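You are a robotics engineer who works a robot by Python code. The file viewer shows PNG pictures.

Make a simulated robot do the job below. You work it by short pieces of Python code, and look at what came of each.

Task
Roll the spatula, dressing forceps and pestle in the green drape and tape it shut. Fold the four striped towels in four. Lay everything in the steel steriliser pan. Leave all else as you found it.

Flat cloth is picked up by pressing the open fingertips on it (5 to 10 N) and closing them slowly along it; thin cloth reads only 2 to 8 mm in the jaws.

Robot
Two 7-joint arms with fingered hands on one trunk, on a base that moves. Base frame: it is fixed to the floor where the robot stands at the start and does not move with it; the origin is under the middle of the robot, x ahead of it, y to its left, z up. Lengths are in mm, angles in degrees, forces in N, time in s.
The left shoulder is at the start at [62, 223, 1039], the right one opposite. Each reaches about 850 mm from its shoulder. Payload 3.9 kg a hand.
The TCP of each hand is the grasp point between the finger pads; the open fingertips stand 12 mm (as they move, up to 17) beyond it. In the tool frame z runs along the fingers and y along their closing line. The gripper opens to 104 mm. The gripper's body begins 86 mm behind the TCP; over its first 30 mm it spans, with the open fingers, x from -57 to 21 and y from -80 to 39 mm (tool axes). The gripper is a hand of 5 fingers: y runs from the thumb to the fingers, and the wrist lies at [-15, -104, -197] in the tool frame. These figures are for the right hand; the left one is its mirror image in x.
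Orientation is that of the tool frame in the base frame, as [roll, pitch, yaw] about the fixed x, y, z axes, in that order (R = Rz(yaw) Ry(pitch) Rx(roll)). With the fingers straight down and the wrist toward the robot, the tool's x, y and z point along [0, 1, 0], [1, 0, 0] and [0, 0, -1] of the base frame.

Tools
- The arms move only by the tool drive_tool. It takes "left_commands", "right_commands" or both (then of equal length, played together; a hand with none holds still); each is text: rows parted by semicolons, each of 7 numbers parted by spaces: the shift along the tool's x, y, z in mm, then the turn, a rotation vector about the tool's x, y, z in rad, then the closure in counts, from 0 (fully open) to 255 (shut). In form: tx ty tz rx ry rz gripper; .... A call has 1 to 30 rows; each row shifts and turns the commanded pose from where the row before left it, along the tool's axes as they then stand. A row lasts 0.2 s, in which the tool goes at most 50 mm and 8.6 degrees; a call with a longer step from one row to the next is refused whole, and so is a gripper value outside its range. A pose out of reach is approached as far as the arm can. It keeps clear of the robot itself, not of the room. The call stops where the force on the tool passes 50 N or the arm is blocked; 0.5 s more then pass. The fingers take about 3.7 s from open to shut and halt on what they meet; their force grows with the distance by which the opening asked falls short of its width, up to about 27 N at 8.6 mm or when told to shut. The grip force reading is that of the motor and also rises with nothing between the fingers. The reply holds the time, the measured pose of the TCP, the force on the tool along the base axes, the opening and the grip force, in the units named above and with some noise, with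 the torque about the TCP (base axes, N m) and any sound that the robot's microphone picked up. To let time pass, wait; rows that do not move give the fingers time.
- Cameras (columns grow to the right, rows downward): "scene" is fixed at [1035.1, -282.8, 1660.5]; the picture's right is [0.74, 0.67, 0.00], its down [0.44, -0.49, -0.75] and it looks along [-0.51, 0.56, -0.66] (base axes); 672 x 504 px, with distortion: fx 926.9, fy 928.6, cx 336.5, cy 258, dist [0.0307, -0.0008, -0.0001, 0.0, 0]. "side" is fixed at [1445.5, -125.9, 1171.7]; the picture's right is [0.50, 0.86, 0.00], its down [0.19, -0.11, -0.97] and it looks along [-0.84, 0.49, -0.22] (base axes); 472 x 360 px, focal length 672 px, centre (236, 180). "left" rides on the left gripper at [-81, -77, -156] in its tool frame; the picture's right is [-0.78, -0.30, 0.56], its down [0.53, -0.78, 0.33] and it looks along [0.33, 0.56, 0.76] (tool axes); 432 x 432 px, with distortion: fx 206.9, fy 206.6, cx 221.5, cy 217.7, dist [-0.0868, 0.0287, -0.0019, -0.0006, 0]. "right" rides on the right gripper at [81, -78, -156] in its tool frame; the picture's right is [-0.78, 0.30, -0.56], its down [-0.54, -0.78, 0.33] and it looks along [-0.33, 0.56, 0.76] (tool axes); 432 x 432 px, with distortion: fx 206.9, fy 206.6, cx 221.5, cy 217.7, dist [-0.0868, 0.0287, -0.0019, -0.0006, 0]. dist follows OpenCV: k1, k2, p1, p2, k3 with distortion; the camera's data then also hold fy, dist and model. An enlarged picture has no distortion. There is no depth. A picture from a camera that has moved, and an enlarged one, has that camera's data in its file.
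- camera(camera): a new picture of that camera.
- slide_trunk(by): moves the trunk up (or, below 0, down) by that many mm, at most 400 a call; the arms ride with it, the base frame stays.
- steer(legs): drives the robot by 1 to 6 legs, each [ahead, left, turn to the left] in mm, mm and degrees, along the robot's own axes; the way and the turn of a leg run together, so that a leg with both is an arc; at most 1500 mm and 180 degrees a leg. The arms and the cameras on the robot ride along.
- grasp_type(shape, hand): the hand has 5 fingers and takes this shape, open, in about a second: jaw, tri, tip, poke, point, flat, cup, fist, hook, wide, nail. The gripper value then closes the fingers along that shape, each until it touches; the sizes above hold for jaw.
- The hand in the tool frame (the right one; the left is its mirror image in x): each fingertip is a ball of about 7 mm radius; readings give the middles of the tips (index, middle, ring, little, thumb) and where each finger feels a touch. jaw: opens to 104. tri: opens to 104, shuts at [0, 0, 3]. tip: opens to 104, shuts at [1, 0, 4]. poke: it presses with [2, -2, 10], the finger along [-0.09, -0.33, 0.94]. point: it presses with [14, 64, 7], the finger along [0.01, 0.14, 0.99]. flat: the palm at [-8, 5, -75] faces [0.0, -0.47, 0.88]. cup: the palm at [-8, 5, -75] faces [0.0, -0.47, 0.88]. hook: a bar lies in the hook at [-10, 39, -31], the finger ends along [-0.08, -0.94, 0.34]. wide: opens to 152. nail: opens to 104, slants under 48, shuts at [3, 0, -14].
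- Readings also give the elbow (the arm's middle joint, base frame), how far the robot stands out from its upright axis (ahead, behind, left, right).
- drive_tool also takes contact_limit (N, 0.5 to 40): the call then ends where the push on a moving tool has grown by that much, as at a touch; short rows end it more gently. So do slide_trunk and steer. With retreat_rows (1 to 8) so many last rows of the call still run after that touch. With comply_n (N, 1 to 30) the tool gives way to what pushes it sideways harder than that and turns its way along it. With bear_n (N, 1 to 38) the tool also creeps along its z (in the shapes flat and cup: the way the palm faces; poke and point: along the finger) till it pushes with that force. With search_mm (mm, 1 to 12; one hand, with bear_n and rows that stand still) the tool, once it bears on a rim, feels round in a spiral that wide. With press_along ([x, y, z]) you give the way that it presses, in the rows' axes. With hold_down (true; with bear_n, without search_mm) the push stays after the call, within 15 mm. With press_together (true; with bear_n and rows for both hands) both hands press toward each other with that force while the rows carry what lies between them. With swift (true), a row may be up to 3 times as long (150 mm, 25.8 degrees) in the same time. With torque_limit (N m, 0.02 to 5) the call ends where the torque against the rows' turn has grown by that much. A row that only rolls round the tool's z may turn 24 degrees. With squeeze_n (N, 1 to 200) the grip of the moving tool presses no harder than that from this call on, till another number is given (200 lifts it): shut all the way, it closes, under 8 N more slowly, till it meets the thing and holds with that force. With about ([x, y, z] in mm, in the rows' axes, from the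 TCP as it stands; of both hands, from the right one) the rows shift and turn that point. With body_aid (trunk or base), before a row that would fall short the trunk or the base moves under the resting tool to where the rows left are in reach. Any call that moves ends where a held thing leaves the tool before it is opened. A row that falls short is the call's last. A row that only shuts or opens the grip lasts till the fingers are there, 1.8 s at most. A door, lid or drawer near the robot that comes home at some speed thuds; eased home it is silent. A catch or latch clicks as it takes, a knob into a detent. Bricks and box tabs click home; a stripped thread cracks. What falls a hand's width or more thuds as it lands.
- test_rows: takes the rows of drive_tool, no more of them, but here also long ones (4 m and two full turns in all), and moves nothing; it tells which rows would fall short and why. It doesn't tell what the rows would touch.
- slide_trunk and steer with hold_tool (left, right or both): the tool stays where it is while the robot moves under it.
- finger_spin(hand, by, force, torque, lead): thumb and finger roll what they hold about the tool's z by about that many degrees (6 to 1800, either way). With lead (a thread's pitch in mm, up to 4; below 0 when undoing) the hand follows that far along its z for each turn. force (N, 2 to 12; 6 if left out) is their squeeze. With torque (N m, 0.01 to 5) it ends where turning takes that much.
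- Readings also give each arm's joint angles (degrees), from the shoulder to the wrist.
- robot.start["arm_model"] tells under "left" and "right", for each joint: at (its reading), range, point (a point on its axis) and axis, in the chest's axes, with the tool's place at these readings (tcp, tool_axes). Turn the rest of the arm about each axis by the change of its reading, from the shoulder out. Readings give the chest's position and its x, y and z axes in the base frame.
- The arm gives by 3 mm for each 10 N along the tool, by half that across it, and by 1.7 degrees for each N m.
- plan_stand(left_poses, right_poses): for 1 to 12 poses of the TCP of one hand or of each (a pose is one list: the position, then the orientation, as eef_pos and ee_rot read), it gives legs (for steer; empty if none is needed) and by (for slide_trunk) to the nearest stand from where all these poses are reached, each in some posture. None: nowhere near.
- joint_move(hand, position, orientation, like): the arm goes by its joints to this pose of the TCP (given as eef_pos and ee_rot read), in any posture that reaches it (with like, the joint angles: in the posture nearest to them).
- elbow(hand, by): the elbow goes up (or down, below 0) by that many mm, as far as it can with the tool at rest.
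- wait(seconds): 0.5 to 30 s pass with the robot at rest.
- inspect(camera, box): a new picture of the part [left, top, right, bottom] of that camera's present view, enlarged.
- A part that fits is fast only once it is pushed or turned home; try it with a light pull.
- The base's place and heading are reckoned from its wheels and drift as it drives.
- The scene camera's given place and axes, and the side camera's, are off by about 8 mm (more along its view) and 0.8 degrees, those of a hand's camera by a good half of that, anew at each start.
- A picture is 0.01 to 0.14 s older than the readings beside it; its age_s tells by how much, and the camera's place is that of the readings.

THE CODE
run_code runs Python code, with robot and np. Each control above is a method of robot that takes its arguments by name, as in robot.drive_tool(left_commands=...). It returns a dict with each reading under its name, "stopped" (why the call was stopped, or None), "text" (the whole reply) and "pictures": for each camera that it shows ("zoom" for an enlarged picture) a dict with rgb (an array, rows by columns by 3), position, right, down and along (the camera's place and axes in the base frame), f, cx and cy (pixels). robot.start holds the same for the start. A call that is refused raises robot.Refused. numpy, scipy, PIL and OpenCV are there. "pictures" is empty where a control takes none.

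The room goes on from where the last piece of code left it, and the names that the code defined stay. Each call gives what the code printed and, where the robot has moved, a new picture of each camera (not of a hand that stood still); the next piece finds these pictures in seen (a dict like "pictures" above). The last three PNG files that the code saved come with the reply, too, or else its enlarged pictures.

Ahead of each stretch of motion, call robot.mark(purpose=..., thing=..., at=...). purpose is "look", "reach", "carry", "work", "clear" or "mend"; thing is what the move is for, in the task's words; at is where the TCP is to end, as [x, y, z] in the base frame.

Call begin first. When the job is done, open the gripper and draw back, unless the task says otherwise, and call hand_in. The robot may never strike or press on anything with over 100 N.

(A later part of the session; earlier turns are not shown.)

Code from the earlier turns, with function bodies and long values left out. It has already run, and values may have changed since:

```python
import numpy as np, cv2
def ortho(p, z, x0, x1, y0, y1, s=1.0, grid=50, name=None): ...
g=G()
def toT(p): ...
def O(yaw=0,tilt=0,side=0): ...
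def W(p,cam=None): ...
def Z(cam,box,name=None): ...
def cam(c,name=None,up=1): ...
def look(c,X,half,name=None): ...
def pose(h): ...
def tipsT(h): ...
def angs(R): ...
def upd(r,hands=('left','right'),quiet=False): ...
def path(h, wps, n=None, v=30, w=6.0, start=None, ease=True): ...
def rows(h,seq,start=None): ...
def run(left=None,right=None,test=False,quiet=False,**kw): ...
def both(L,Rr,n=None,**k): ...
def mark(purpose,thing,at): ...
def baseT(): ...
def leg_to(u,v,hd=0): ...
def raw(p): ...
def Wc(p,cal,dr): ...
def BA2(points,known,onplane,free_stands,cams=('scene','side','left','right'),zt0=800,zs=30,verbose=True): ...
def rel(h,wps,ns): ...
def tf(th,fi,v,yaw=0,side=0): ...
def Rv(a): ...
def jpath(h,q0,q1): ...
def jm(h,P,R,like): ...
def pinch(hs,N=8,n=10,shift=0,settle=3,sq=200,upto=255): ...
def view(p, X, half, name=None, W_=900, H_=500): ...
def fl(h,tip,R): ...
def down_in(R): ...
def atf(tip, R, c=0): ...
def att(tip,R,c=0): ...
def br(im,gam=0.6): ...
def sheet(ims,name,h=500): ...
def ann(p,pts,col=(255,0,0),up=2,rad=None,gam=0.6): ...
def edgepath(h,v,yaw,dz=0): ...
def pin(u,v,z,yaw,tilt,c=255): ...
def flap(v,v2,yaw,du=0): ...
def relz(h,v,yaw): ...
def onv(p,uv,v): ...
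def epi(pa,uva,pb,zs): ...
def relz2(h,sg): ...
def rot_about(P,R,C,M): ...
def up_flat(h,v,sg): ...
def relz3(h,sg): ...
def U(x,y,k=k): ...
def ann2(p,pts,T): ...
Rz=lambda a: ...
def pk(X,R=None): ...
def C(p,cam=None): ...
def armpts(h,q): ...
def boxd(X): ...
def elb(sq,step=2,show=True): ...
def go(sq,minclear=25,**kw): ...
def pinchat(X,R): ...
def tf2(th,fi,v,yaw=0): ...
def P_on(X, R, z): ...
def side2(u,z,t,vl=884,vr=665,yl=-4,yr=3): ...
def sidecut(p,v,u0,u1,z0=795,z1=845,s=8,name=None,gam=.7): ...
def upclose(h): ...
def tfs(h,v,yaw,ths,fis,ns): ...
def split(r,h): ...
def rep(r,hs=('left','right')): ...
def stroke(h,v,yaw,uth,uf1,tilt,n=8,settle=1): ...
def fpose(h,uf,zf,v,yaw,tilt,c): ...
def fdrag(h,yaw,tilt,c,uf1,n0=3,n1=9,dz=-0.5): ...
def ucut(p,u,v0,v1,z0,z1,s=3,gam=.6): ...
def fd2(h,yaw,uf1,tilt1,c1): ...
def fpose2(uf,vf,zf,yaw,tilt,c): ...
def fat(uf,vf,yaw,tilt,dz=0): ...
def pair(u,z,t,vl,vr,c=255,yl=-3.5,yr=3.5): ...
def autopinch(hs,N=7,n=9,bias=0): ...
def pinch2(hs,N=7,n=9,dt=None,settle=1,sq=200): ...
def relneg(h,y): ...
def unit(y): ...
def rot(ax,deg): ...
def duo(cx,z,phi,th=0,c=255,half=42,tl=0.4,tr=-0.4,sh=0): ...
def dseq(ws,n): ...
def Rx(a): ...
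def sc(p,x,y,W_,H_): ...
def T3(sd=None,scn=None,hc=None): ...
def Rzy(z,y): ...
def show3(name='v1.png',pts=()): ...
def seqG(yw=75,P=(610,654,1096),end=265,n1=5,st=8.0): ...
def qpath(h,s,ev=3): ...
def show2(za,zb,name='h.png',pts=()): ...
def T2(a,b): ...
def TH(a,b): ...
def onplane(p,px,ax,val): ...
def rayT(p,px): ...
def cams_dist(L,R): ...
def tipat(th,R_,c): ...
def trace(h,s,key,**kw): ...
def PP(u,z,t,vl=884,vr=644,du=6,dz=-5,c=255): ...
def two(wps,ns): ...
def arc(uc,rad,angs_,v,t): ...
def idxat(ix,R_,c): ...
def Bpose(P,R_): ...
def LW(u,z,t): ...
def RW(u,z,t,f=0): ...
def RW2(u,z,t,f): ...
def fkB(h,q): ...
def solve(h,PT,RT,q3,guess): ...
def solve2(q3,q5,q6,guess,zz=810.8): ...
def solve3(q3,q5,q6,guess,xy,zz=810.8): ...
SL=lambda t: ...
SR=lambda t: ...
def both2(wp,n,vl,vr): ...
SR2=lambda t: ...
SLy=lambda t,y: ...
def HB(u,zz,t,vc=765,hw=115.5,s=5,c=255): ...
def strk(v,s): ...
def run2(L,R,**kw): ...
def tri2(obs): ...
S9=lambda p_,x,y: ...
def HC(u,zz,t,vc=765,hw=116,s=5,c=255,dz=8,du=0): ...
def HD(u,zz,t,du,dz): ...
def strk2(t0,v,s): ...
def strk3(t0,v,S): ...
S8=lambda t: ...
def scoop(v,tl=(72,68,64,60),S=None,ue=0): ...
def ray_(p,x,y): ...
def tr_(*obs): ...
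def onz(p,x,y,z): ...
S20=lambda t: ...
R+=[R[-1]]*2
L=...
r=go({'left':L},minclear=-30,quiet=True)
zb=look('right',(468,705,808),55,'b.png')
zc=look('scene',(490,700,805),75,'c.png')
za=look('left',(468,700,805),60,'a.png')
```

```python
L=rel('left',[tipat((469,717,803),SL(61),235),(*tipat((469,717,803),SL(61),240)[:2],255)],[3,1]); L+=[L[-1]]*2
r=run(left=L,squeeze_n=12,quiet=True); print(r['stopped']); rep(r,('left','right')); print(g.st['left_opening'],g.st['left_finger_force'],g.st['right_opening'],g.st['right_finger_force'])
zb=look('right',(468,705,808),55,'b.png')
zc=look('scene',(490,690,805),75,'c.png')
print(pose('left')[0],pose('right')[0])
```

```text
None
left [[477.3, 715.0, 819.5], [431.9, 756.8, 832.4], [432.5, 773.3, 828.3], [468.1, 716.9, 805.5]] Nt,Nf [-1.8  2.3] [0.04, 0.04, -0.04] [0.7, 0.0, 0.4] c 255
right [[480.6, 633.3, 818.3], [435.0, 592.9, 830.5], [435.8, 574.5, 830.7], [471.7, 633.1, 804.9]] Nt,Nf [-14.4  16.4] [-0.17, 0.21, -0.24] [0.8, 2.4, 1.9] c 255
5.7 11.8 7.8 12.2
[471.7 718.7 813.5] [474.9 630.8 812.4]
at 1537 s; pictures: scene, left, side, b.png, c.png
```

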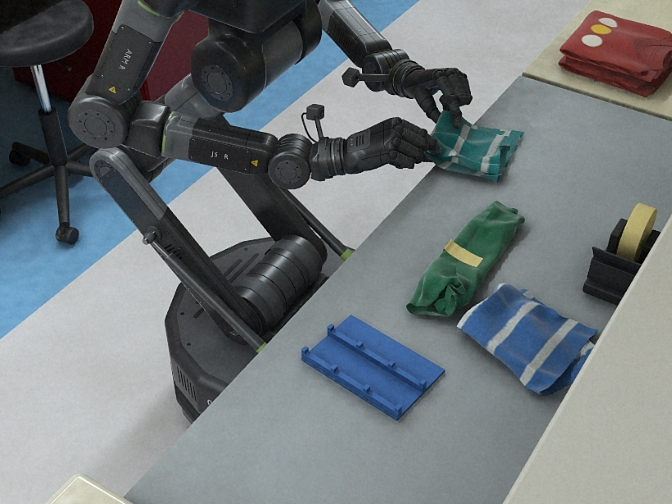

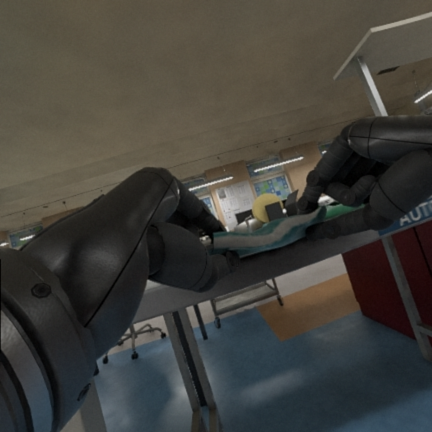

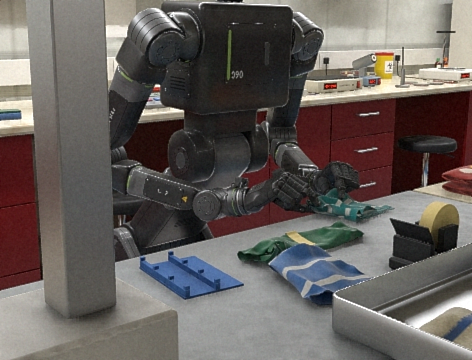

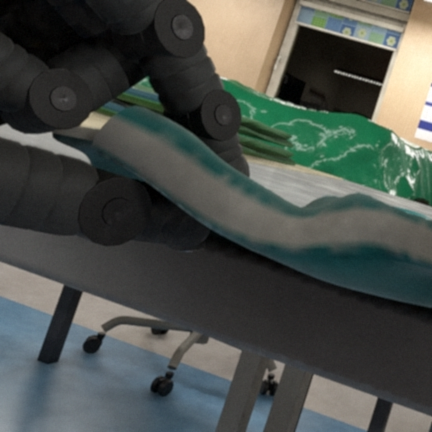

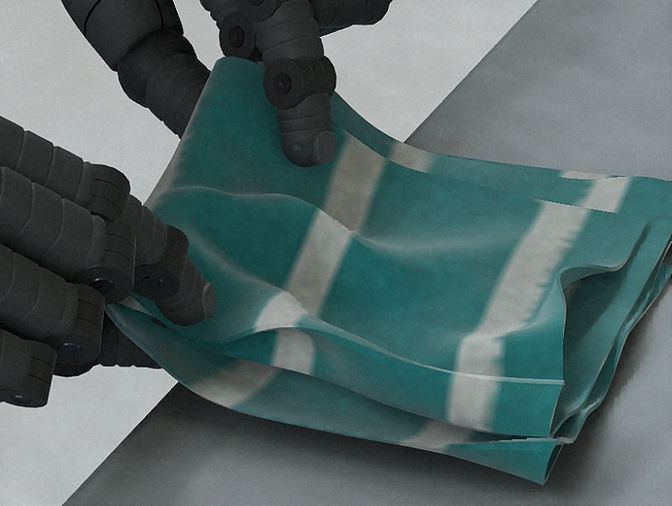

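```python
def two(wps,n,hw=44.5,c=255,du=0):
    L=rel('left',[[((u-du,v+hw,z),SL(t),c) for u,v,z,t in wps]],[n])
    R=rel('right',[[((u+du,v-hw,z),SR(t),c) for u,v,z,t in wps]],[n])
    return {'left':L,'right':R}
mark('carry','teal towel',(985,470,862))
sq=two([(492,675,850,58),(540,672,912,53),(595,655,980,47),(660,620,1045,43),(715,590,1072,42)],22,du=1)
print(cams_dist(sq['left'],sq['right']))
r=go(sq,minclear=-30,quiet=True); print(r['stopped']); rep(r,('left','right')); print(g.st['left_opening'],g.st['right_opening'])
zb=look('right',(725,590,1010),100,'b.png')
zc=look('side',(725,590,1010),100,'c.png')
za=look('left',(725,590,1010),100,'a.png')
```

```text
115.0
left arm clearance 130 at row 4 [320. 836. 880.] | end elbow [ 435.  947. 1334.] q [ 130.   10. -147.  109.  164.   54.    0.] ikerr 23.5
right arm clearance 128 at row 4 [322. 513. 880.] | end elbow [ 363.  202. 1230.] q [ 118.   53. -128.  116.  164.   35.  -37.] ikerr 0.1
None
left [[722.4, 630.2, 1075.3], [684.9, 673.4, 1102.9], [684.6, 690.2, 1098.0], [710.2, 632.9, 1064.4]] Nt,Nf [-4.9  5.1] [0.03, 0.04, -0.06] [0.2, 0.2, 0.2] c 255
right [[722.9, 546.5, 1076.4], [683.4, 506.1, 1102.3], [684.1, 487.7, 1102.1], [710.6, 545.3, 1065.4]] Nt,Nf [-26.4  27.7] [-0.2, 0.18, -0.17] [0.7, 1.9, 1.3] c 255
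5.7 7.8
at 1543 s; pictures: scene, right, left, side, b.png, c.png, a.png
```

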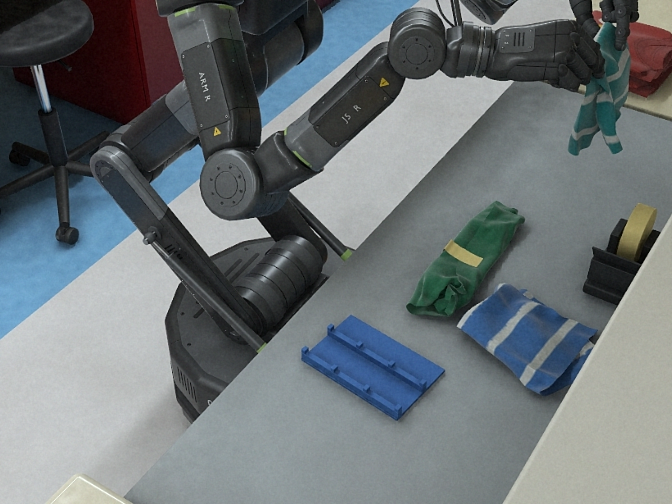

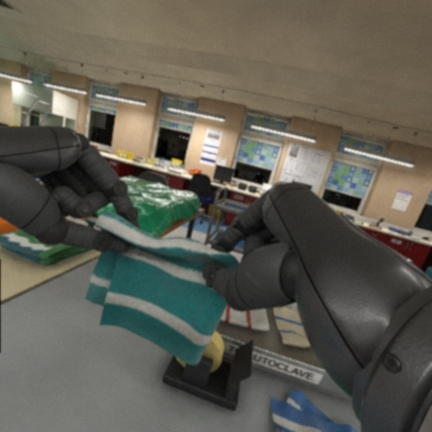

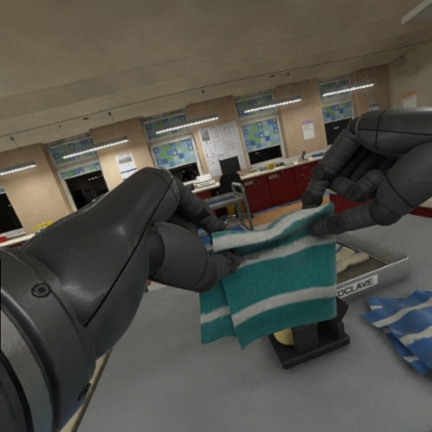

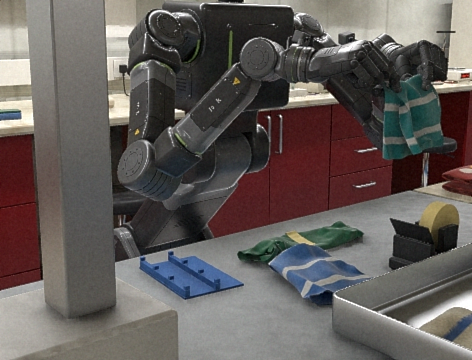

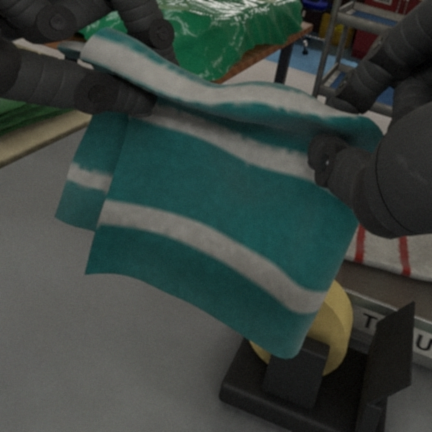

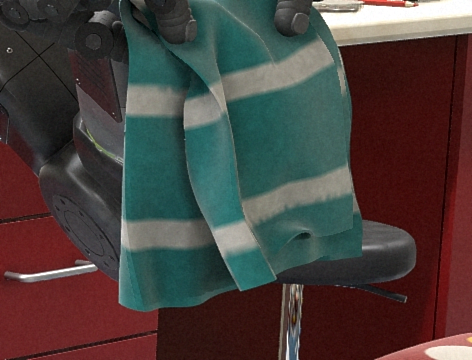

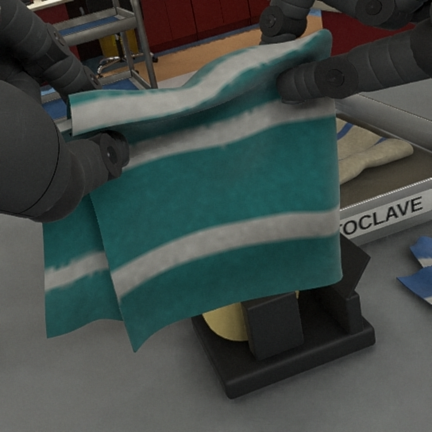

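```python
print(toT(np.array(g.st['left_elbow'])).round(),toT(np.array(g.st['right_elbow'])).round(),g.st['left_joint angles'],g.st['right_joint angles'])
for nm,ob in {'R corner low':[(zb,290,358),(za,340,282)],'L4 corner':[(zb,86,274),(za,135,352)],'L3 corner':[(zb,55,216),(za,48,336)],'top fold corner':[(zc,240,292),]}.items():
    if len(ob)>1: print(nm,tr_(*ob))
```

```text
[410. 963. 938.] [343. 314. 911.] [49.0, 13.0, -42.6, 110.6, 3.2, -57.5, 58.7] [34.9, 26.5, -13.8, 117.7, 32.8, -52.6, 32.3]
R corner low (array([707., 537., 957.]), np.float64(0.2))
L4 corner (array([707., 646., 962.]), np.float64(0.1))
L3 corner (array([730., 685., 966.]), np.float64(0.1))
at 1543 s; pictures: none, as the robot has not moved
```

```python
r=robot.elbow(hand='right',by=70); upd(r)
print(toT(np.array(g.st['right_elbow'])).round())
r=robot.steer(legs=[leg_to(315,560,0)]); upd(r); print(r['stopped'],baseT())
print(toT(np.array(g.st['left_elbow'])).round(),toT(np.array(g.st['right_elbow'])).round())
sq=two([(980,468,1055,42),(1060,466,1000,42),(1089,466,952,42)],13,du=1)
r=go(sq,minclear=-30,quiet=True); print(r['stopped']); rep(r,('left','right')); print(g.st['left_opening'],g.st['right_opening'])
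print(toT(np.array(g.st['left_elbow'])).round(),toT(np.array(g.st['right_elbow'])).round())
zb=look('right',(1085,480,860),110,'b.png')
za=look('left',(1085,470,860),110,'a.png')
```

```text
t 1544.5 stopped: None
  left [ 716.1  634.1 1070.8] ang [  0.3  42.  -32.3] F [ 0.5 -0.2  0.5] open 5.7 ff 11.8 q [49, 13, -43, 111, 3, -58, 59]
  right [ 715.8  544.6 1072.5] ang [-0.3 42.4 32.2] F [0.7 1.9 1.6] open 7.8 ff 11.9 q [46, 46, -35, 118, 26, -41, 59]
   stops so far 1
[343. 230. 988.]
t 1547.0 stopped: None
  left [ 889.2  519.9 1071.3] ang [  0.3  42.  -32.3] F [0.5 0.3 0.5] open 5.7 ff 11.6 q [49, 13, -43, 111, 3, -58, 59]
  right [ 888.6  430.2 1072.8] ang [-0.3 42.  32. ] F [0.9 1.9 1.5] open 7.8 ff 11.8 q [46, 46, -35, 118, 27, -42, 59]
   stops so far 1
None (array([317.2, 565. ]), np.float64(0.2983044535651453))
[584. 848. 938.] [518. 116. 989.]
left arm clearance 124 at row 0 [608. 890. 990.] | end elbow [ 642.  780. 1018.] q [ 67.   2. -58.  42.  -7.  -9.  81.] ikerr 0.0
right arm clearance 115 at row 0 [523. 123. 981.] | end elbow [609. 243. 983.] q [ 58.  19. -36.  53.  82. -16. -20.] ikerr 0.0
None
left [[1093.2, 506.4, 956.8], [1055.8, 549.7, 984.4], [1055.5, 566.6, 979.6], [1081.0, 509.2, 945.9]] Nt,Nf [-4.7  4.9] [0.04, 0.04, -0.02] [0.4, 0.0, 0.2] c 255
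right [[1098.0, 424.0, 954.8], [1059.0, 383.4, 981.0], [1059.8, 365.0, 980.8], [1085.7, 422.7, 943.8]] Nt,Nf [-31.6  33.3] [-0.23, 0.21, -0.16] [0.6, 1.8, 1.7] c 255
5.7 7.8
[632. 771. 998.] [ 624.  201. 1056.]
at 1552 s; pictures: scene, right, left, side, b.png, a.png
```

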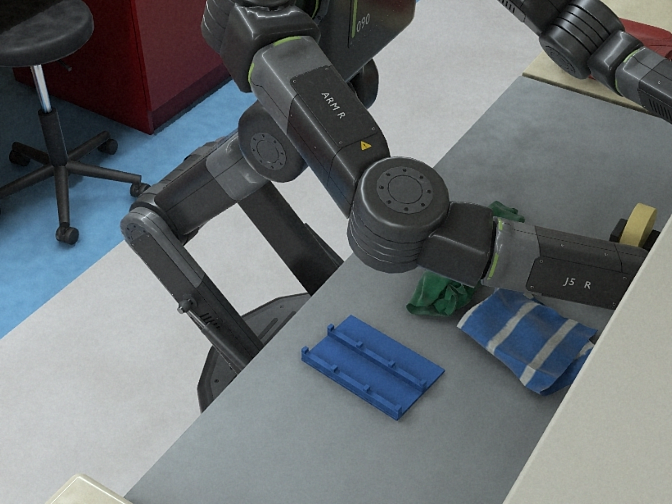

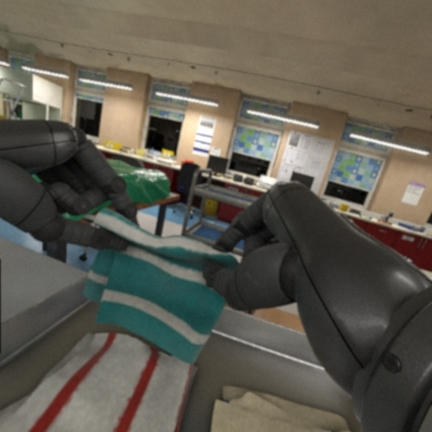

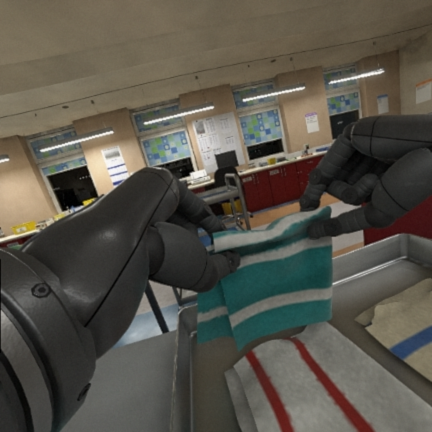

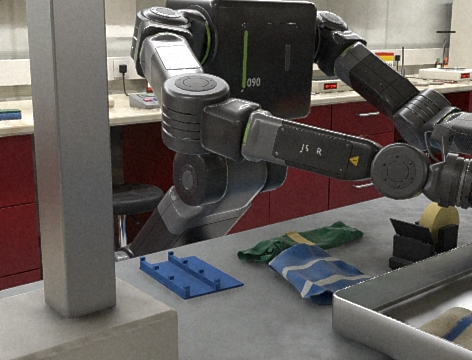

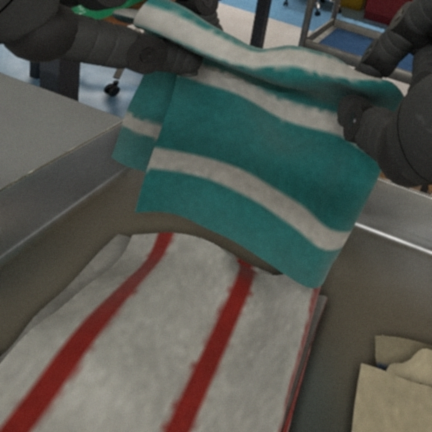

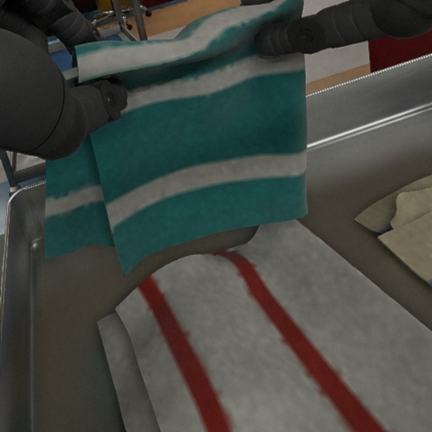

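```python
for nm,ob in {'teal R':[(zb,315,288),(za,305,218)],'teal L4':[(zb,136,210),(za,125,276)],'teal L3':[(zb,112,158),(za,46,258)],'wLstripe':[(zb,166,233),(za,145,279)],'wRstripe':[(zb,246,264),(za,222,252)],'wL2':[(zb,115,236),(za,98,322)],'wL1':[(zb,131,235),(za,116,309)],'w lowR':[(zb,326,295),(za,303,224)]}.items(): print(nm,tr_(*ob))
```

```text
teal R (array([1082.,  419.,  834.]), np.float64(0.9))
teal L4 (array([1079.,  526.,  846.]), np.float64(0.9))
teal L3 (array([1105.,  566.,  848.]), np.float64(0.3))
wLstripe (array([1093.,  515.,  822.]), np.float64(0.1))
wRstripe (array([1099.,  465.,  812.]), np.float64(0.4))
wL2 (array([1092.,  548.,  807.]), np.float64(0.3))
wL1 (array([1090.,  536.,  814.]), np.float64(0.7))
w lowR (array([1095.,  412.,  816.]), np.float64(1.1))
at 1552 s; pictures: none, as the robot has not moved
```

```python
sq=two([(1087,466,934,42),(1072,466,923,42),(1046,466,912,41),(1022,466,896,38)],10,du=1)
r=go(sq,minclear=-30,quiet=True); print(r['stopped']); rep(r,('left','right'))
print(toT(np.array(g.st['left_elbow'])).round(),toT(np.array(g.st['right_elbow'])).round())
zb=look('right',(1060,480,845),110,'b.png')
za=look('left',(1060,470,845),110,'a.png')
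```

```text
left arm clearance 95 at row 9 [608. 822. 961.] | end elbow [608. 822. 961.] q [ 55.   9. -58.  64. -10. -21.  83.] ikerr 0.0
right arm clearance 100 at row 9 [566. 181. 966.] | end elbow [566. 181. 966.] q [ 50.  32. -50.  72.  43. -10.  34.] ikerr 0.0
None
left [[1027.3, 506.0, 900.6], [991.9, 549.1, 930.8], [991.3, 566.0, 926.2], [1014.4, 508.8, 890.5]] Nt,Nf [-21.6  22.4] [0.08, 0.13, -0.03] [0.7, 0.0, 0.8] c 255
right [[1030.5, 424.3, 900.1], [993.2, 383.8, 928.9], [994.0, 365.4, 928.7], [1017.4, 423.0, 890.0]] Nt,Nf [-34.6  36.1] [-0.21, 0.18, -0.15] [0.7, 1.7, 1.5] c 255
[583. 790. 929.] [561. 189. 958.]
at 1557 s; pictures: scene, right, left, side, b.png, a.png
```

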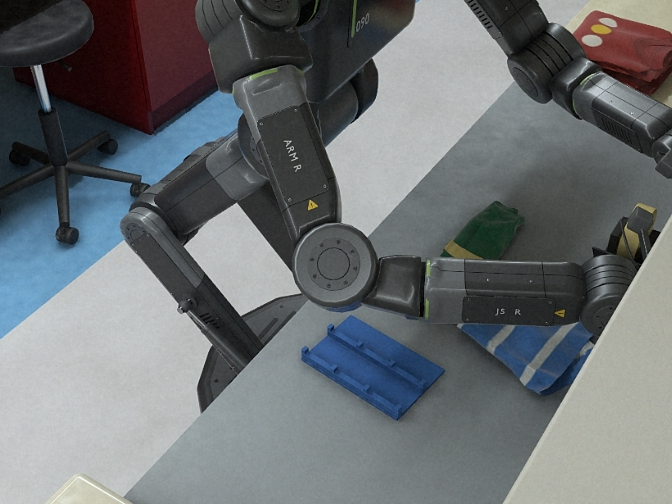

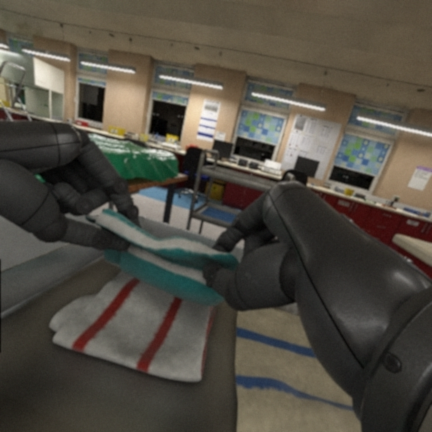

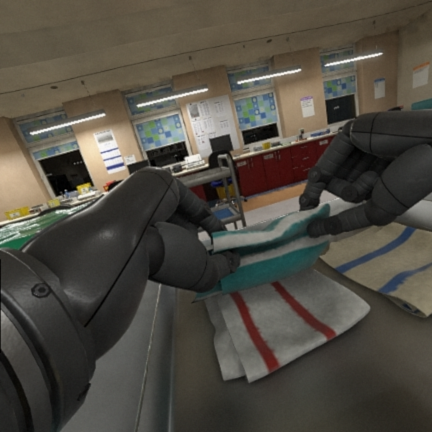

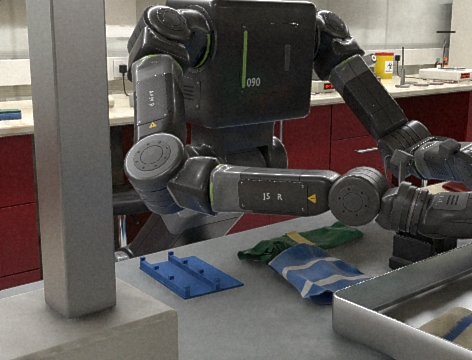

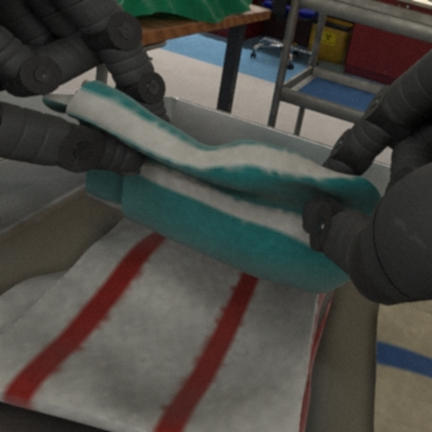

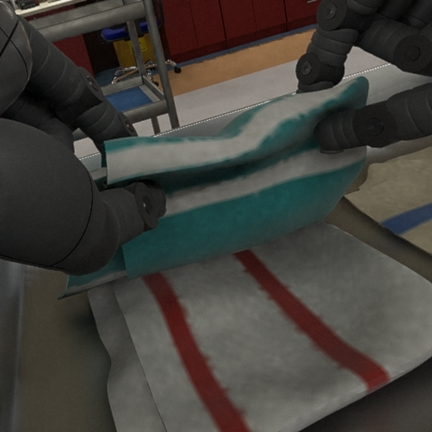

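```python
sq=two([(1004,466,876,33),(992,466,859,27),(987,466,848,23)],8,du=1)
r=go(sq,minclear=-30,quiet=True); print(r['stopped']); rep(r,('left','right'))
zb=look('right',(1040,480,835),110,'c.png')
mark('clear','teal towel',(950,466,940))
def rel2(wps,ns,hw=44.5):
    out={}
    for h,sg,S in (('left',1,SL),('right',-1,SR)):
        f=lambda w:((w[0],w[1]+sg*(hw+(w[5] if len(w)>5 else 0)),w[2]),S(w[3]),w[4])
        out[h]=rel(h,[[f(w) for w in wp] if isinstance(wp,list) else f(wp) for wp in wps],ns)
    return out
sq=rel2([(985,466,848,23,195),[(968,466,853,21,170),(952,466,875,19,160),(948,466,940,17,150,10)]],[3,9])
r=go(sq,minclear=-30,quiet=True); print(r['stopped']); rep(r,('left','right'))
zb=look('right',(1030,480,820),110,'b.png')
za=look('left',(1030,470,820),110,'a.png')
```

```text
left arm clearance 92 at row 2 [604. 831. 958.] | end elbow [609. 837. 966.] q [ 56.  12. -64.  68.  13. -30.  74.] ikerr 0.0
right arm clearance 91 at row 4 [553. 175. 957.] | end elbow [555. 176. 958.] q [ 48.  32. -48.  75.  49. -25.  33.] ikerr 0.0
None
left [[993.0, 505.9, 850.2], [966.7, 548.9, 888.7], [964.8, 565.8, 884.4], [977.9, 508.6, 843.9]] Nt,Nf [ 61.2 -60.2] [0.11, 0.15, -0.01] [0.7, -0.2, 1.0] c 255
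right [[995.4, 424.0, 849.5], [967.6, 383.4, 886.2], [968.3, 365.1, 885.9], [980.8, 422.5, 842.3]] Nt,Nf [ 259.9 -258.5] [-0.24, 0.16, -0.1] [0.5, 1.3, 1.4] c 255
left arm clearance 98 at row 6 [604. 853. 964.] | end elbow [ 623.  876. 1005.] q [ 64.  19. -63.  86.  27. -49.  72.] ikerr 0.0
right arm clearance 89 at row 4 [550. 172. 955.] | end elbow [ 553.  132. 1001.] q [ 54.  42. -48.  92.  51. -42.  46.] ikerr 0.0
None
left [[975.9, 518.7, 945.6], [933.9, 552.0, 971.9], [931.7, 571.5, 970.0], [921.3, 518.6, 928.6]] Nt,Nf [ 2.2 -1.7] [0.06, 0.08, -0.03] [0.6, -0.1, 0.5] c 150
right [[976.8, 413.8, 946.1], [933.9, 379.3, 974.6], [931.4, 360.1, 970.6], [921.3, 412.6, 929.2]] Nt,Nf [ 5.2 -4.1] [-0.2, 0.14, -0.08] [0.5, 1.2, 1.1] c 150
at 1562 s; pictures: scene, right, left, side, c.png, b.png, a.png
```

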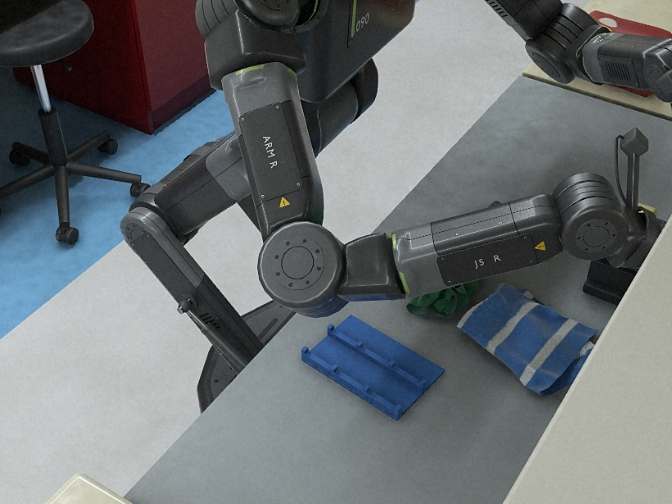

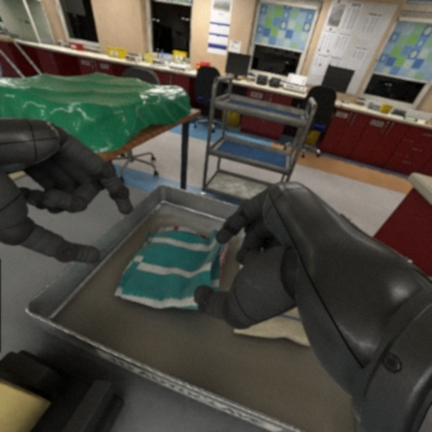

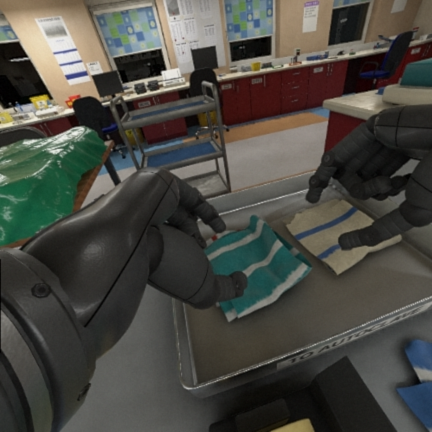

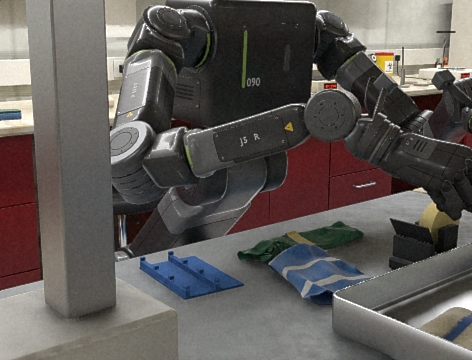

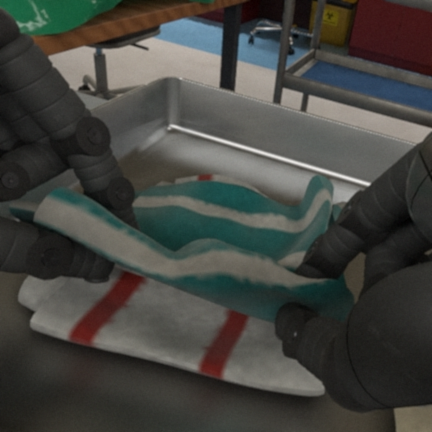

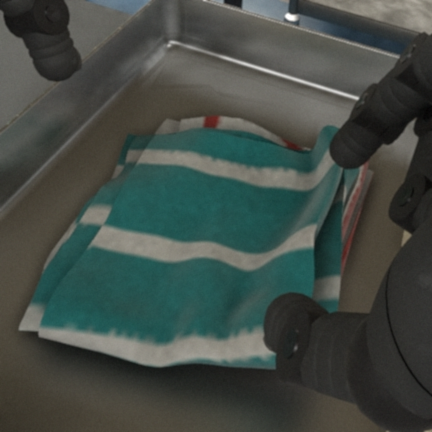

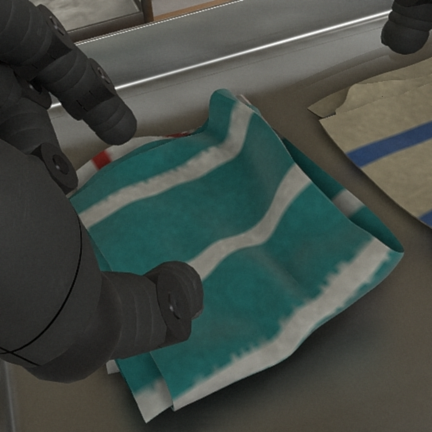

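```python
for nm,ob in {'far R top':[(zb,331,126),(za,222,90)],'fold at s1':[(zb,314,236),(za,303,172)],'fold s2':[(zb,335,160),(za,250,108)],'spine L outer':[(zb,39,336),(za,174,409)],'spine L inner':[(zb,19,330),(za,146,421)],'w Lstripe':[(zb,211,119),(za,100,157)]}.items(): print(nm,tr_(*ob))
print('spine R',onz(za,403,253,822))
ortho(zb,825,900,1150,380,620,s=3.5,grid=20,name='o1.png')
ortho(za,825,900,1150,380,620,s=3.5,grid=20,name='o2.png')
```

```text
far R top (array([1086.,  439.,  849.]), np.float64(0.2))
fold at s1 (array([1015.,  426.,  843.]), np.float64(0.5))
fold s2 (array([1066.,  430.,  846.]), np.float64(1.2))
spine L outer (array([940., 524., 819.]), np.float64(0.0))
spine L inner (array([941., 536., 814.]), np.float64(0.0))
w Lstripe (array([1094.,  515.,  820.]), np.float64(0.2))
spine R [969. 399. 822.]
at 1562 s; pictures: o1.png, o2.png
```

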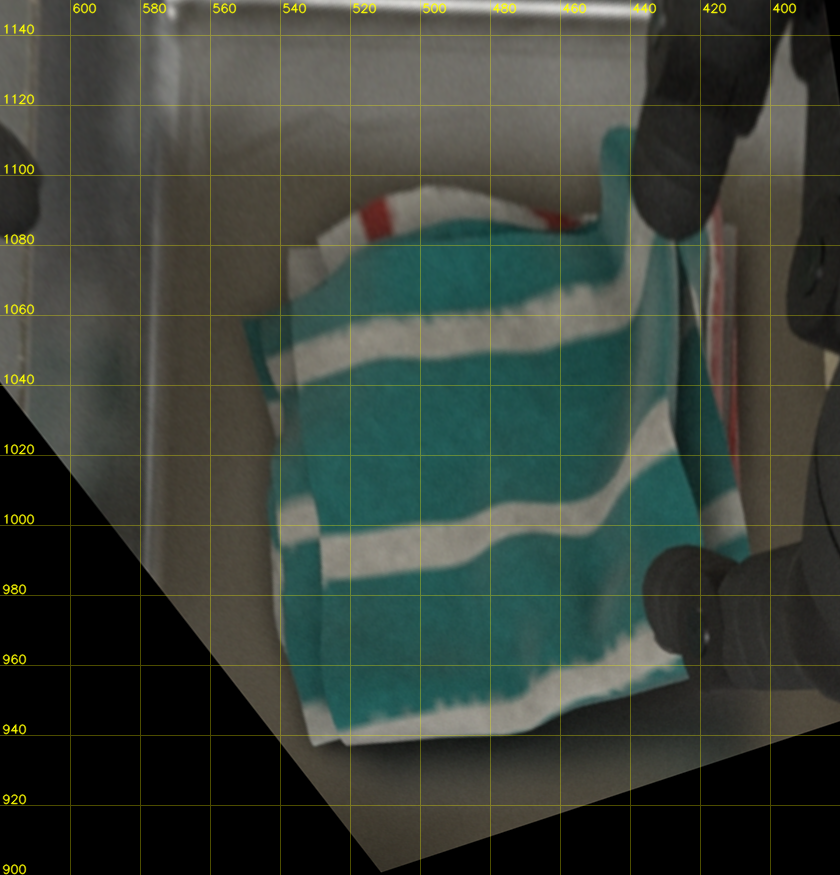

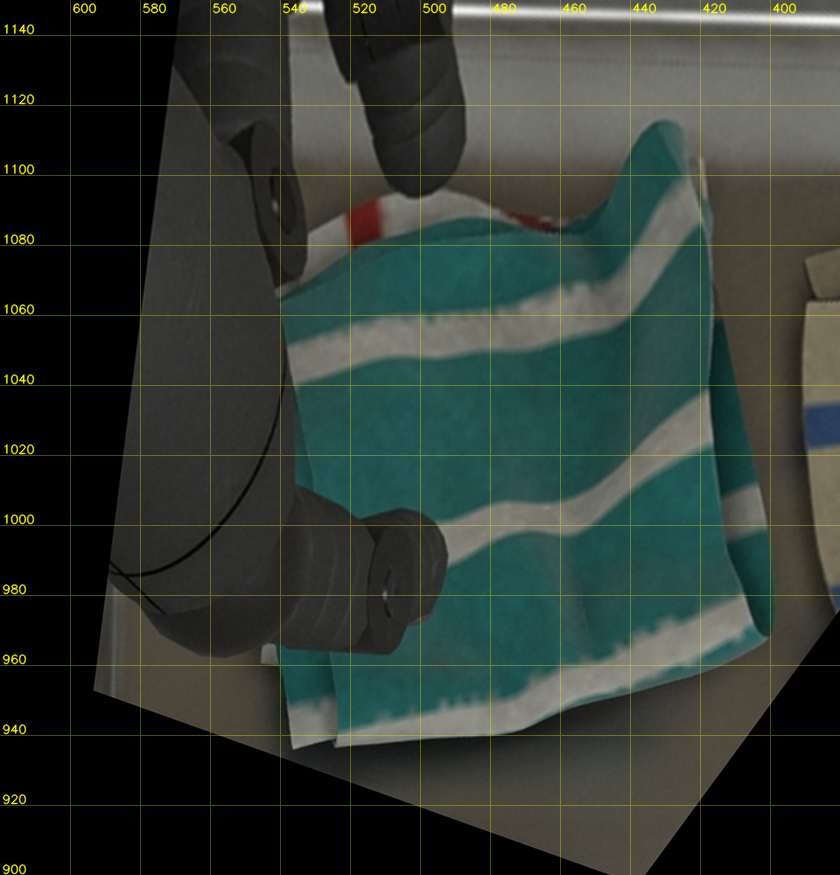

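```python
for t_,sd in [(0,0),(-10,0),(0,10),(-10,10),(10,0),(10,10)]:
    s=rel('right',[[((800,420,1000),O(0,10,20),60),((660,465,920),O(0,t_,sd),60),((622,472,815),O(0,t_,sd),60)]],[20])
    tx=robot.test_rows(right_commands=rows('right',s))['text']
    print(t_,sd,tx[:260].replace('\n',' | '))
for t_ in (0,-10,-20):
    s=rel('right',[[((928,400,900),O(0,t_,0),60),((928,400,820),O(0,t_,0),60)]],[10])
    print('place',t_,robot.test_rows(right_commands=rows('right',s))['text'][:200].replace('\n',' | '))
zc=look('side',(622,450,815),110,'c.png')
```

```text
0 0 every row is in reach | right fingertips at the last pose, as now bent (base frame): [[561.0, 562.0, 810.0], [531.0, 549.0, 862.0], [531.0, 532.0, 869.0], [532.0, 520.0, 876.0], [505.0, 553.0, 811.0]]
-10 0 every row is in reach | right fingertips at the last pose, as now bent (base frame): [[560.0, 562.0, 806.0], [539.0, 550.0, 862.0], [540.0, 533.0, 870.0], [543.0, 522.0, 877.0], [505.0, 553.0, 817.0]]
0 10 right hand would fall short: row 14, 15, 16 (row 14: joint 4 at its end (1 is at the shoulder); short by 19.0 mm and 1.0 degrees; another posture of the arm reaches the last pose; with body_aid the robot looks for a place from which the rows are in reach) | righ
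-10 10 every row is in reach | right fingertips at the last pose, as now bent (base frame): [[560.0, 563.0, 806.0], [540.0, 542.0, 860.0], [541.0, 524.0, 865.0], [543.0, 511.0, 870.0], [505.0, 553.0, 817.0]]
10 0 right hand would fall short: row 13, 14, 15, 16, 17 (row 13: joint 4 at its end (1 is at the shoulder); short by 28.0 mm and 3.0 degrees; another posture of the arm reaches the last pose; with body_aid the robot looks for a place from which the rows are in rea
10 10 right hand would fall short: row 12, 13, 14, 15, 16, 17 (row 12: joint 4 at its end (1 is at the shoulder); short by 8.0 mm and 0.0 degrees; the last pose is in reach with the trunk moved by 50.0 mm; with body_aid the robot looks for a place from which the row
place 0 every row is in reach | right fingertips at the last pose, as now bent (base frame): [[875.0, 541.0, 815.0], [845.0, 528.0, 868.0], [845.0, 510.0, 875.0], [846.0, 498.0, 882.0], [819.0, 531.0, 817.0]]
place -10 every row is in reach | right fingertips at the last pose, as now bent (base frame): [[874.0, 541.0, 810.0], [853.0, 529.0, 867.0], [854.0, 512.0, 875.0], [856.0, 500.0, 882.0], [819.0, 531.0, 821.0]]
place -20 every row is in reach | right fingertips at the last pose, as now bent (base frame): [[872.0, 540.0, 806.0], [861.0, 530.0, 866.0], [864.0, 513.0, 873.0], [867.0, 502.0, 880.0], [820.0, 531.0, 826.0]]
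at 1562 s; pictures: scene, side, c.png
```

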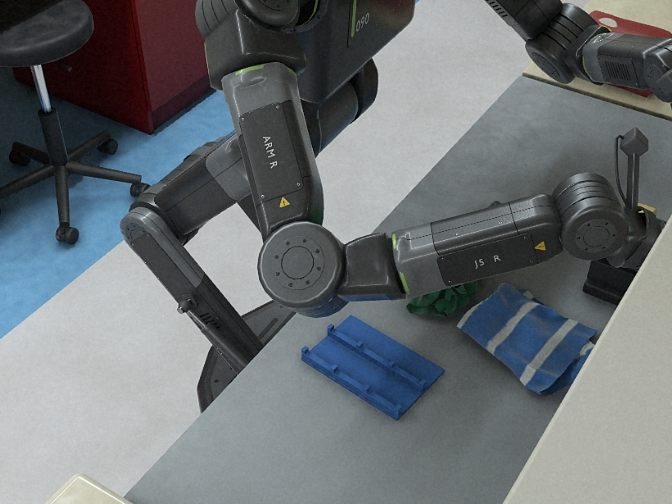

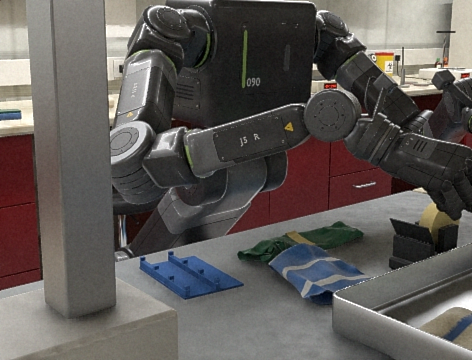

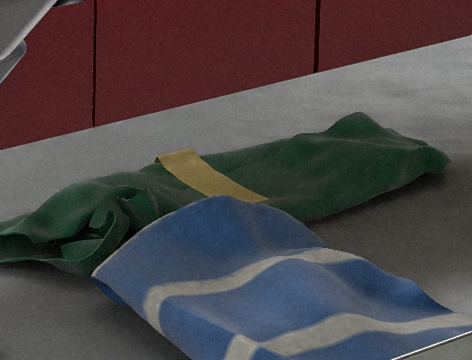

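```python
mark('reach','green drape roll',(622,474,815))
L=rel('left',[[((900,620,990),SL(28),135),((800,760,965),SL(42),115)]],[16])
R=rel('right',[[((830,405,975),O(0,8,18),90),((700,450,935),O(0,-3,5),40),((626,474,885),O(0,-4,0),0)]],[16])
print(cams_dist(L,R))
r=go({'left':L,'right':R},minclear=-30,quiet=True); print(r['stopped'])
r=robot.grasp_type(shape='jaw',hand='right'); upd(r); g.grip['right']=0
print(tipsT('right'),toT(np.array(g.st['right_elbow'])).round(),g.st['right_joint angles'])
zb=look('right',(622,460,815),140,'b.png')
za=look('scene',(622,450,815),110,'a.png')
ortho(cam('right'),815,540,720,300,620,s=3,grid=20,name='o1.png')
```

```text
143.0
left arm clearance 76 at row 10 [ 471. 1001.  941.] | end elbow [ 368. 1038.  946.] q [  5.  51. -12. 127.  25. -24.  50.] ikerr 0.0
right arm clearance 142 at row 0 [ 550.  126. 1008.] | end elbow [ 632.  179. 1154.] q [  95.   32. -109.  144.   46.  -92.  115.] ikerr 0.1
None
t 1567.0 stopped: None
  left [799.7 759.7 964.2] ang [  0.4  42.  -32.3] F [0.6 0.3 0.7] open 56.8 ff 0.1 q [6, 52, -14, 127, 21, -24, 55]
  right [626.  475.3 885. ] ang [ 0.2 -4.4 -0.3] F [ 0.7 -0.1 -0.1] open 94.4 ff 0.1 q [69, 36, -84, 144, 38, -108, 97]
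   stops so far 1
[[683.2 481.5 878. ]
 [678.5 463.7 877.1]
 [679.8 447.  879.7]
 [677.7 431.6 896.4]
 [566.6 475.  887.8]] [ 599.  168. 1040.] [68.9, 35.5, -84.1, 143.8, 38.5, -107.6, 97.1]
at 1568 s; pictures: scene, right, left, side, b.png, a.png, o1.png
```

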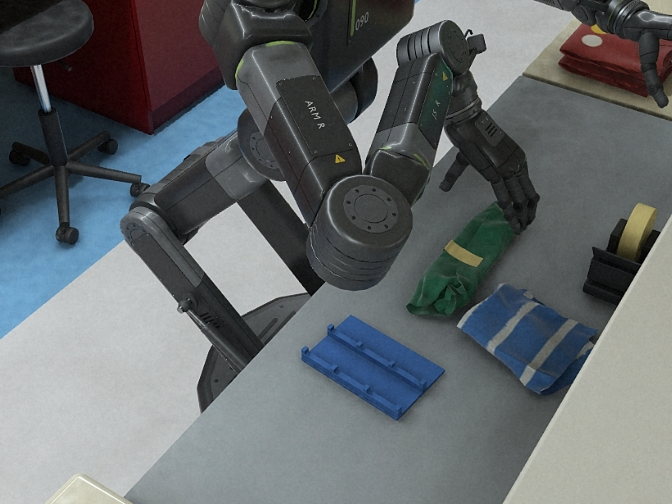

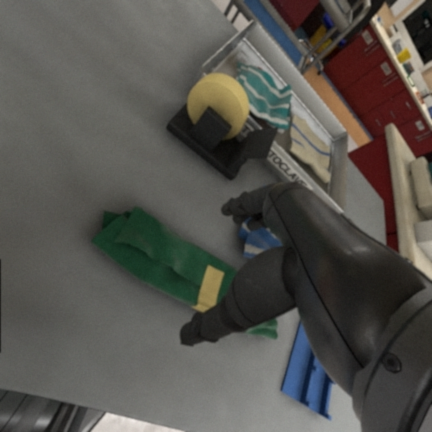

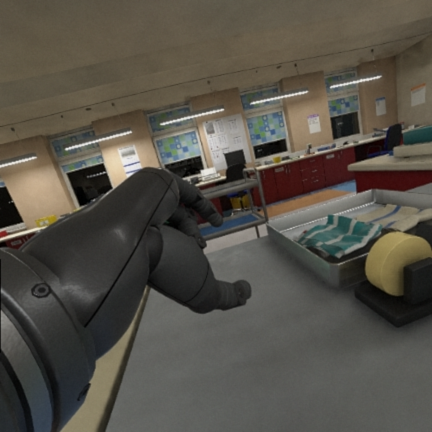

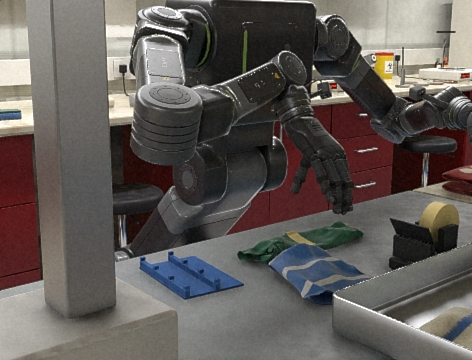

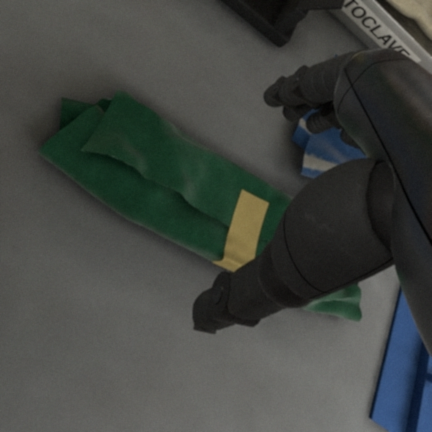

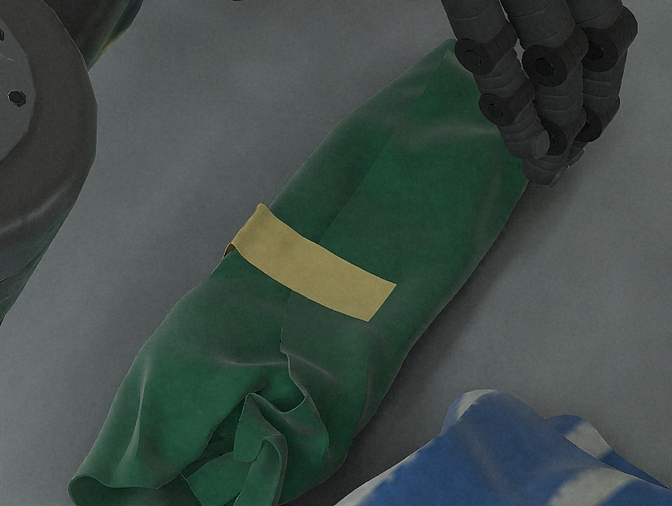

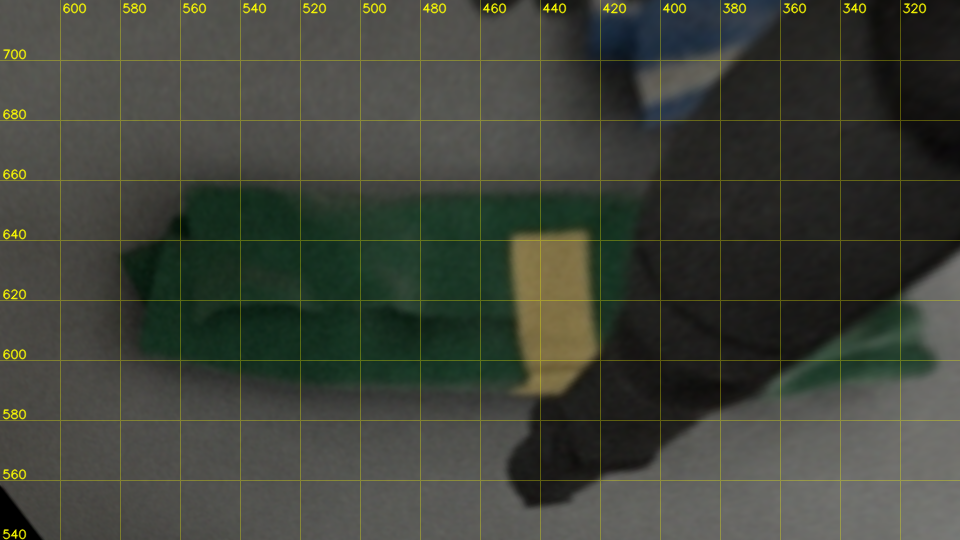

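```python
Rr=O(0,-1,0)
s=rel('right',[[((624,466,850),O(0,-3,0),30),((622.5,465,815),Rr,45)]],[8])
r=go({'right':s},minclear=-30,quiet=True); print(r['stopped']); rep(r,('right',))
F0=np.array(r['right_wrist_force']);M0=np.array(r['right_moment'])
s=rel('right',[((622.5,465,815),Rr,135)],[6])
r=run(right=s,squeeze_n=10,quiet=True); rep(r,('right',)); print(g.st['right_opening'],g.st['right_finger_force'],g.st.get('right_touch'))
zb=look('right',(622,460,815),110,'b.png')
za=look('scene',(622,450,815),90,'a.png')
zc=look('side',(622,450,815),90,'c.png')
```

```text
right arm clearance 148 at row 7 [ 573.  152. 1014.] | end elbow [ 573.  152. 1014.] q [ 63.  39. -97. 141.  19. -99.  99.] ikerr 0.1
right hand would fall short: row 2 (row 2: joint 4 at its end (1 is at the shoulder); short by 6.0 mm and 0.0 degrees; another posture of the arm reaches the last pose; with body_aid the robot looks for a place from which the rows are in reach)
right fingertips at the last pose, as now bent (base frame): [[592.0, 565.0, 811.0], [596.0, 548.0, 810.0], [599.0, 532.0, 814.0], [599.0, 516.0, 833.0], [478.0, 540.0, 813.0]]
NOT RUN
Traceback (most recent call last):
  File "code497", line 3, in <module>
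    r=go({'right':s},minclear=-30,quiet=True); print(r['stopped']); rep(r,('right',))
                                                     ~^^^^^^^^^^^
TypeError: 'NoneType' object is not subscriptable
at 1570 s; pictures: scene, side
```

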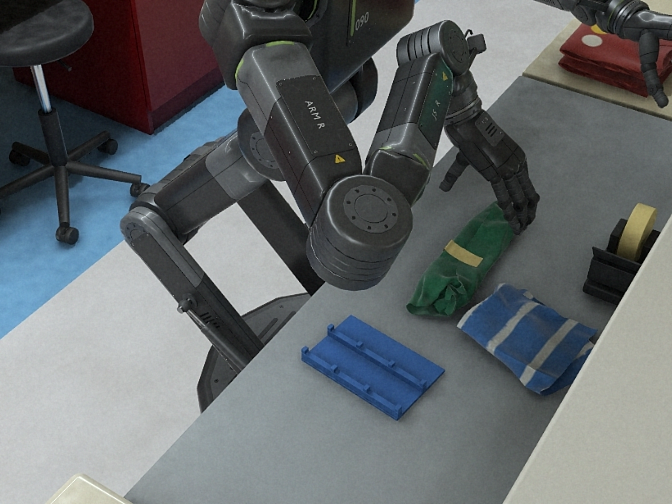

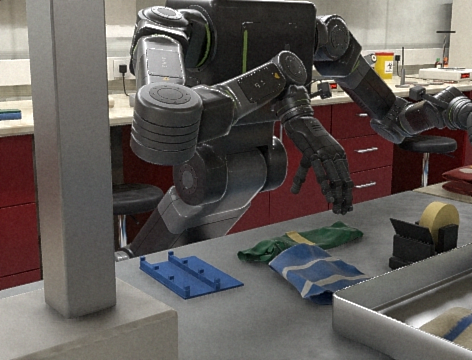

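```python
Rr=O(0,-2,0)
s=rel('right',[[((625,473,850),O(0,-4,0),30),((622.5,465,816),Rr,45)]],[8])
r=go({'right':s},minclear=-30,quiet=True)
if r:
    print(r['stopped']); rep(r,('right',))
    F0=np.array(r['right_wrist_force']);M0=np.array(r['right_moment'])
    s=rel('right',[((622.5,465,815.5),Rr,135)],[6])
    r=run(right=s,squeeze_n=10,quiet=True); rep(r,('right',)); print(g.st['right_opening'],g.st['right_finger_force'],r.get('right_touch'))
    zb=look('right',(622,460,815),110,'b.png')
    za=look('scene',(622,450,815),90,'a.png')
    zc=look('side',(622,450,815),90,'c.png')
```

```text
right arm clearance 158 at row 7 [ 579.  152. 1024.] | end elbow [ 579.  152. 1024.] q [ 65.  39. -99. 140.  22. -98. 101.] ikerr 0.1
None
right [[673.6, 468.7, 809.7], [672.5, 451.1, 809.4], [674.2, 436.7, 813.5], [572.0, 462.2, 814.0]] Nt,Nf [ 0.5 -0.5] [-0.02, 0.05, -0.03] [0.4, 0.2, 0.0] c 45
right [[653.2, 470.1, 809.8], [654.7, 453.7, 810.9], [653.1, 437.5, 813.8], [588.8, 464.9, 813.2]] Nt,Nf [ 0.7 -0.5] [0.0, 0.04, -0.02] [0.2, 0.0, 0.2] c 135
50.8 9.2 None
at 1578 s; pictures: scene, right, side, b.png, a.png, c.png
```

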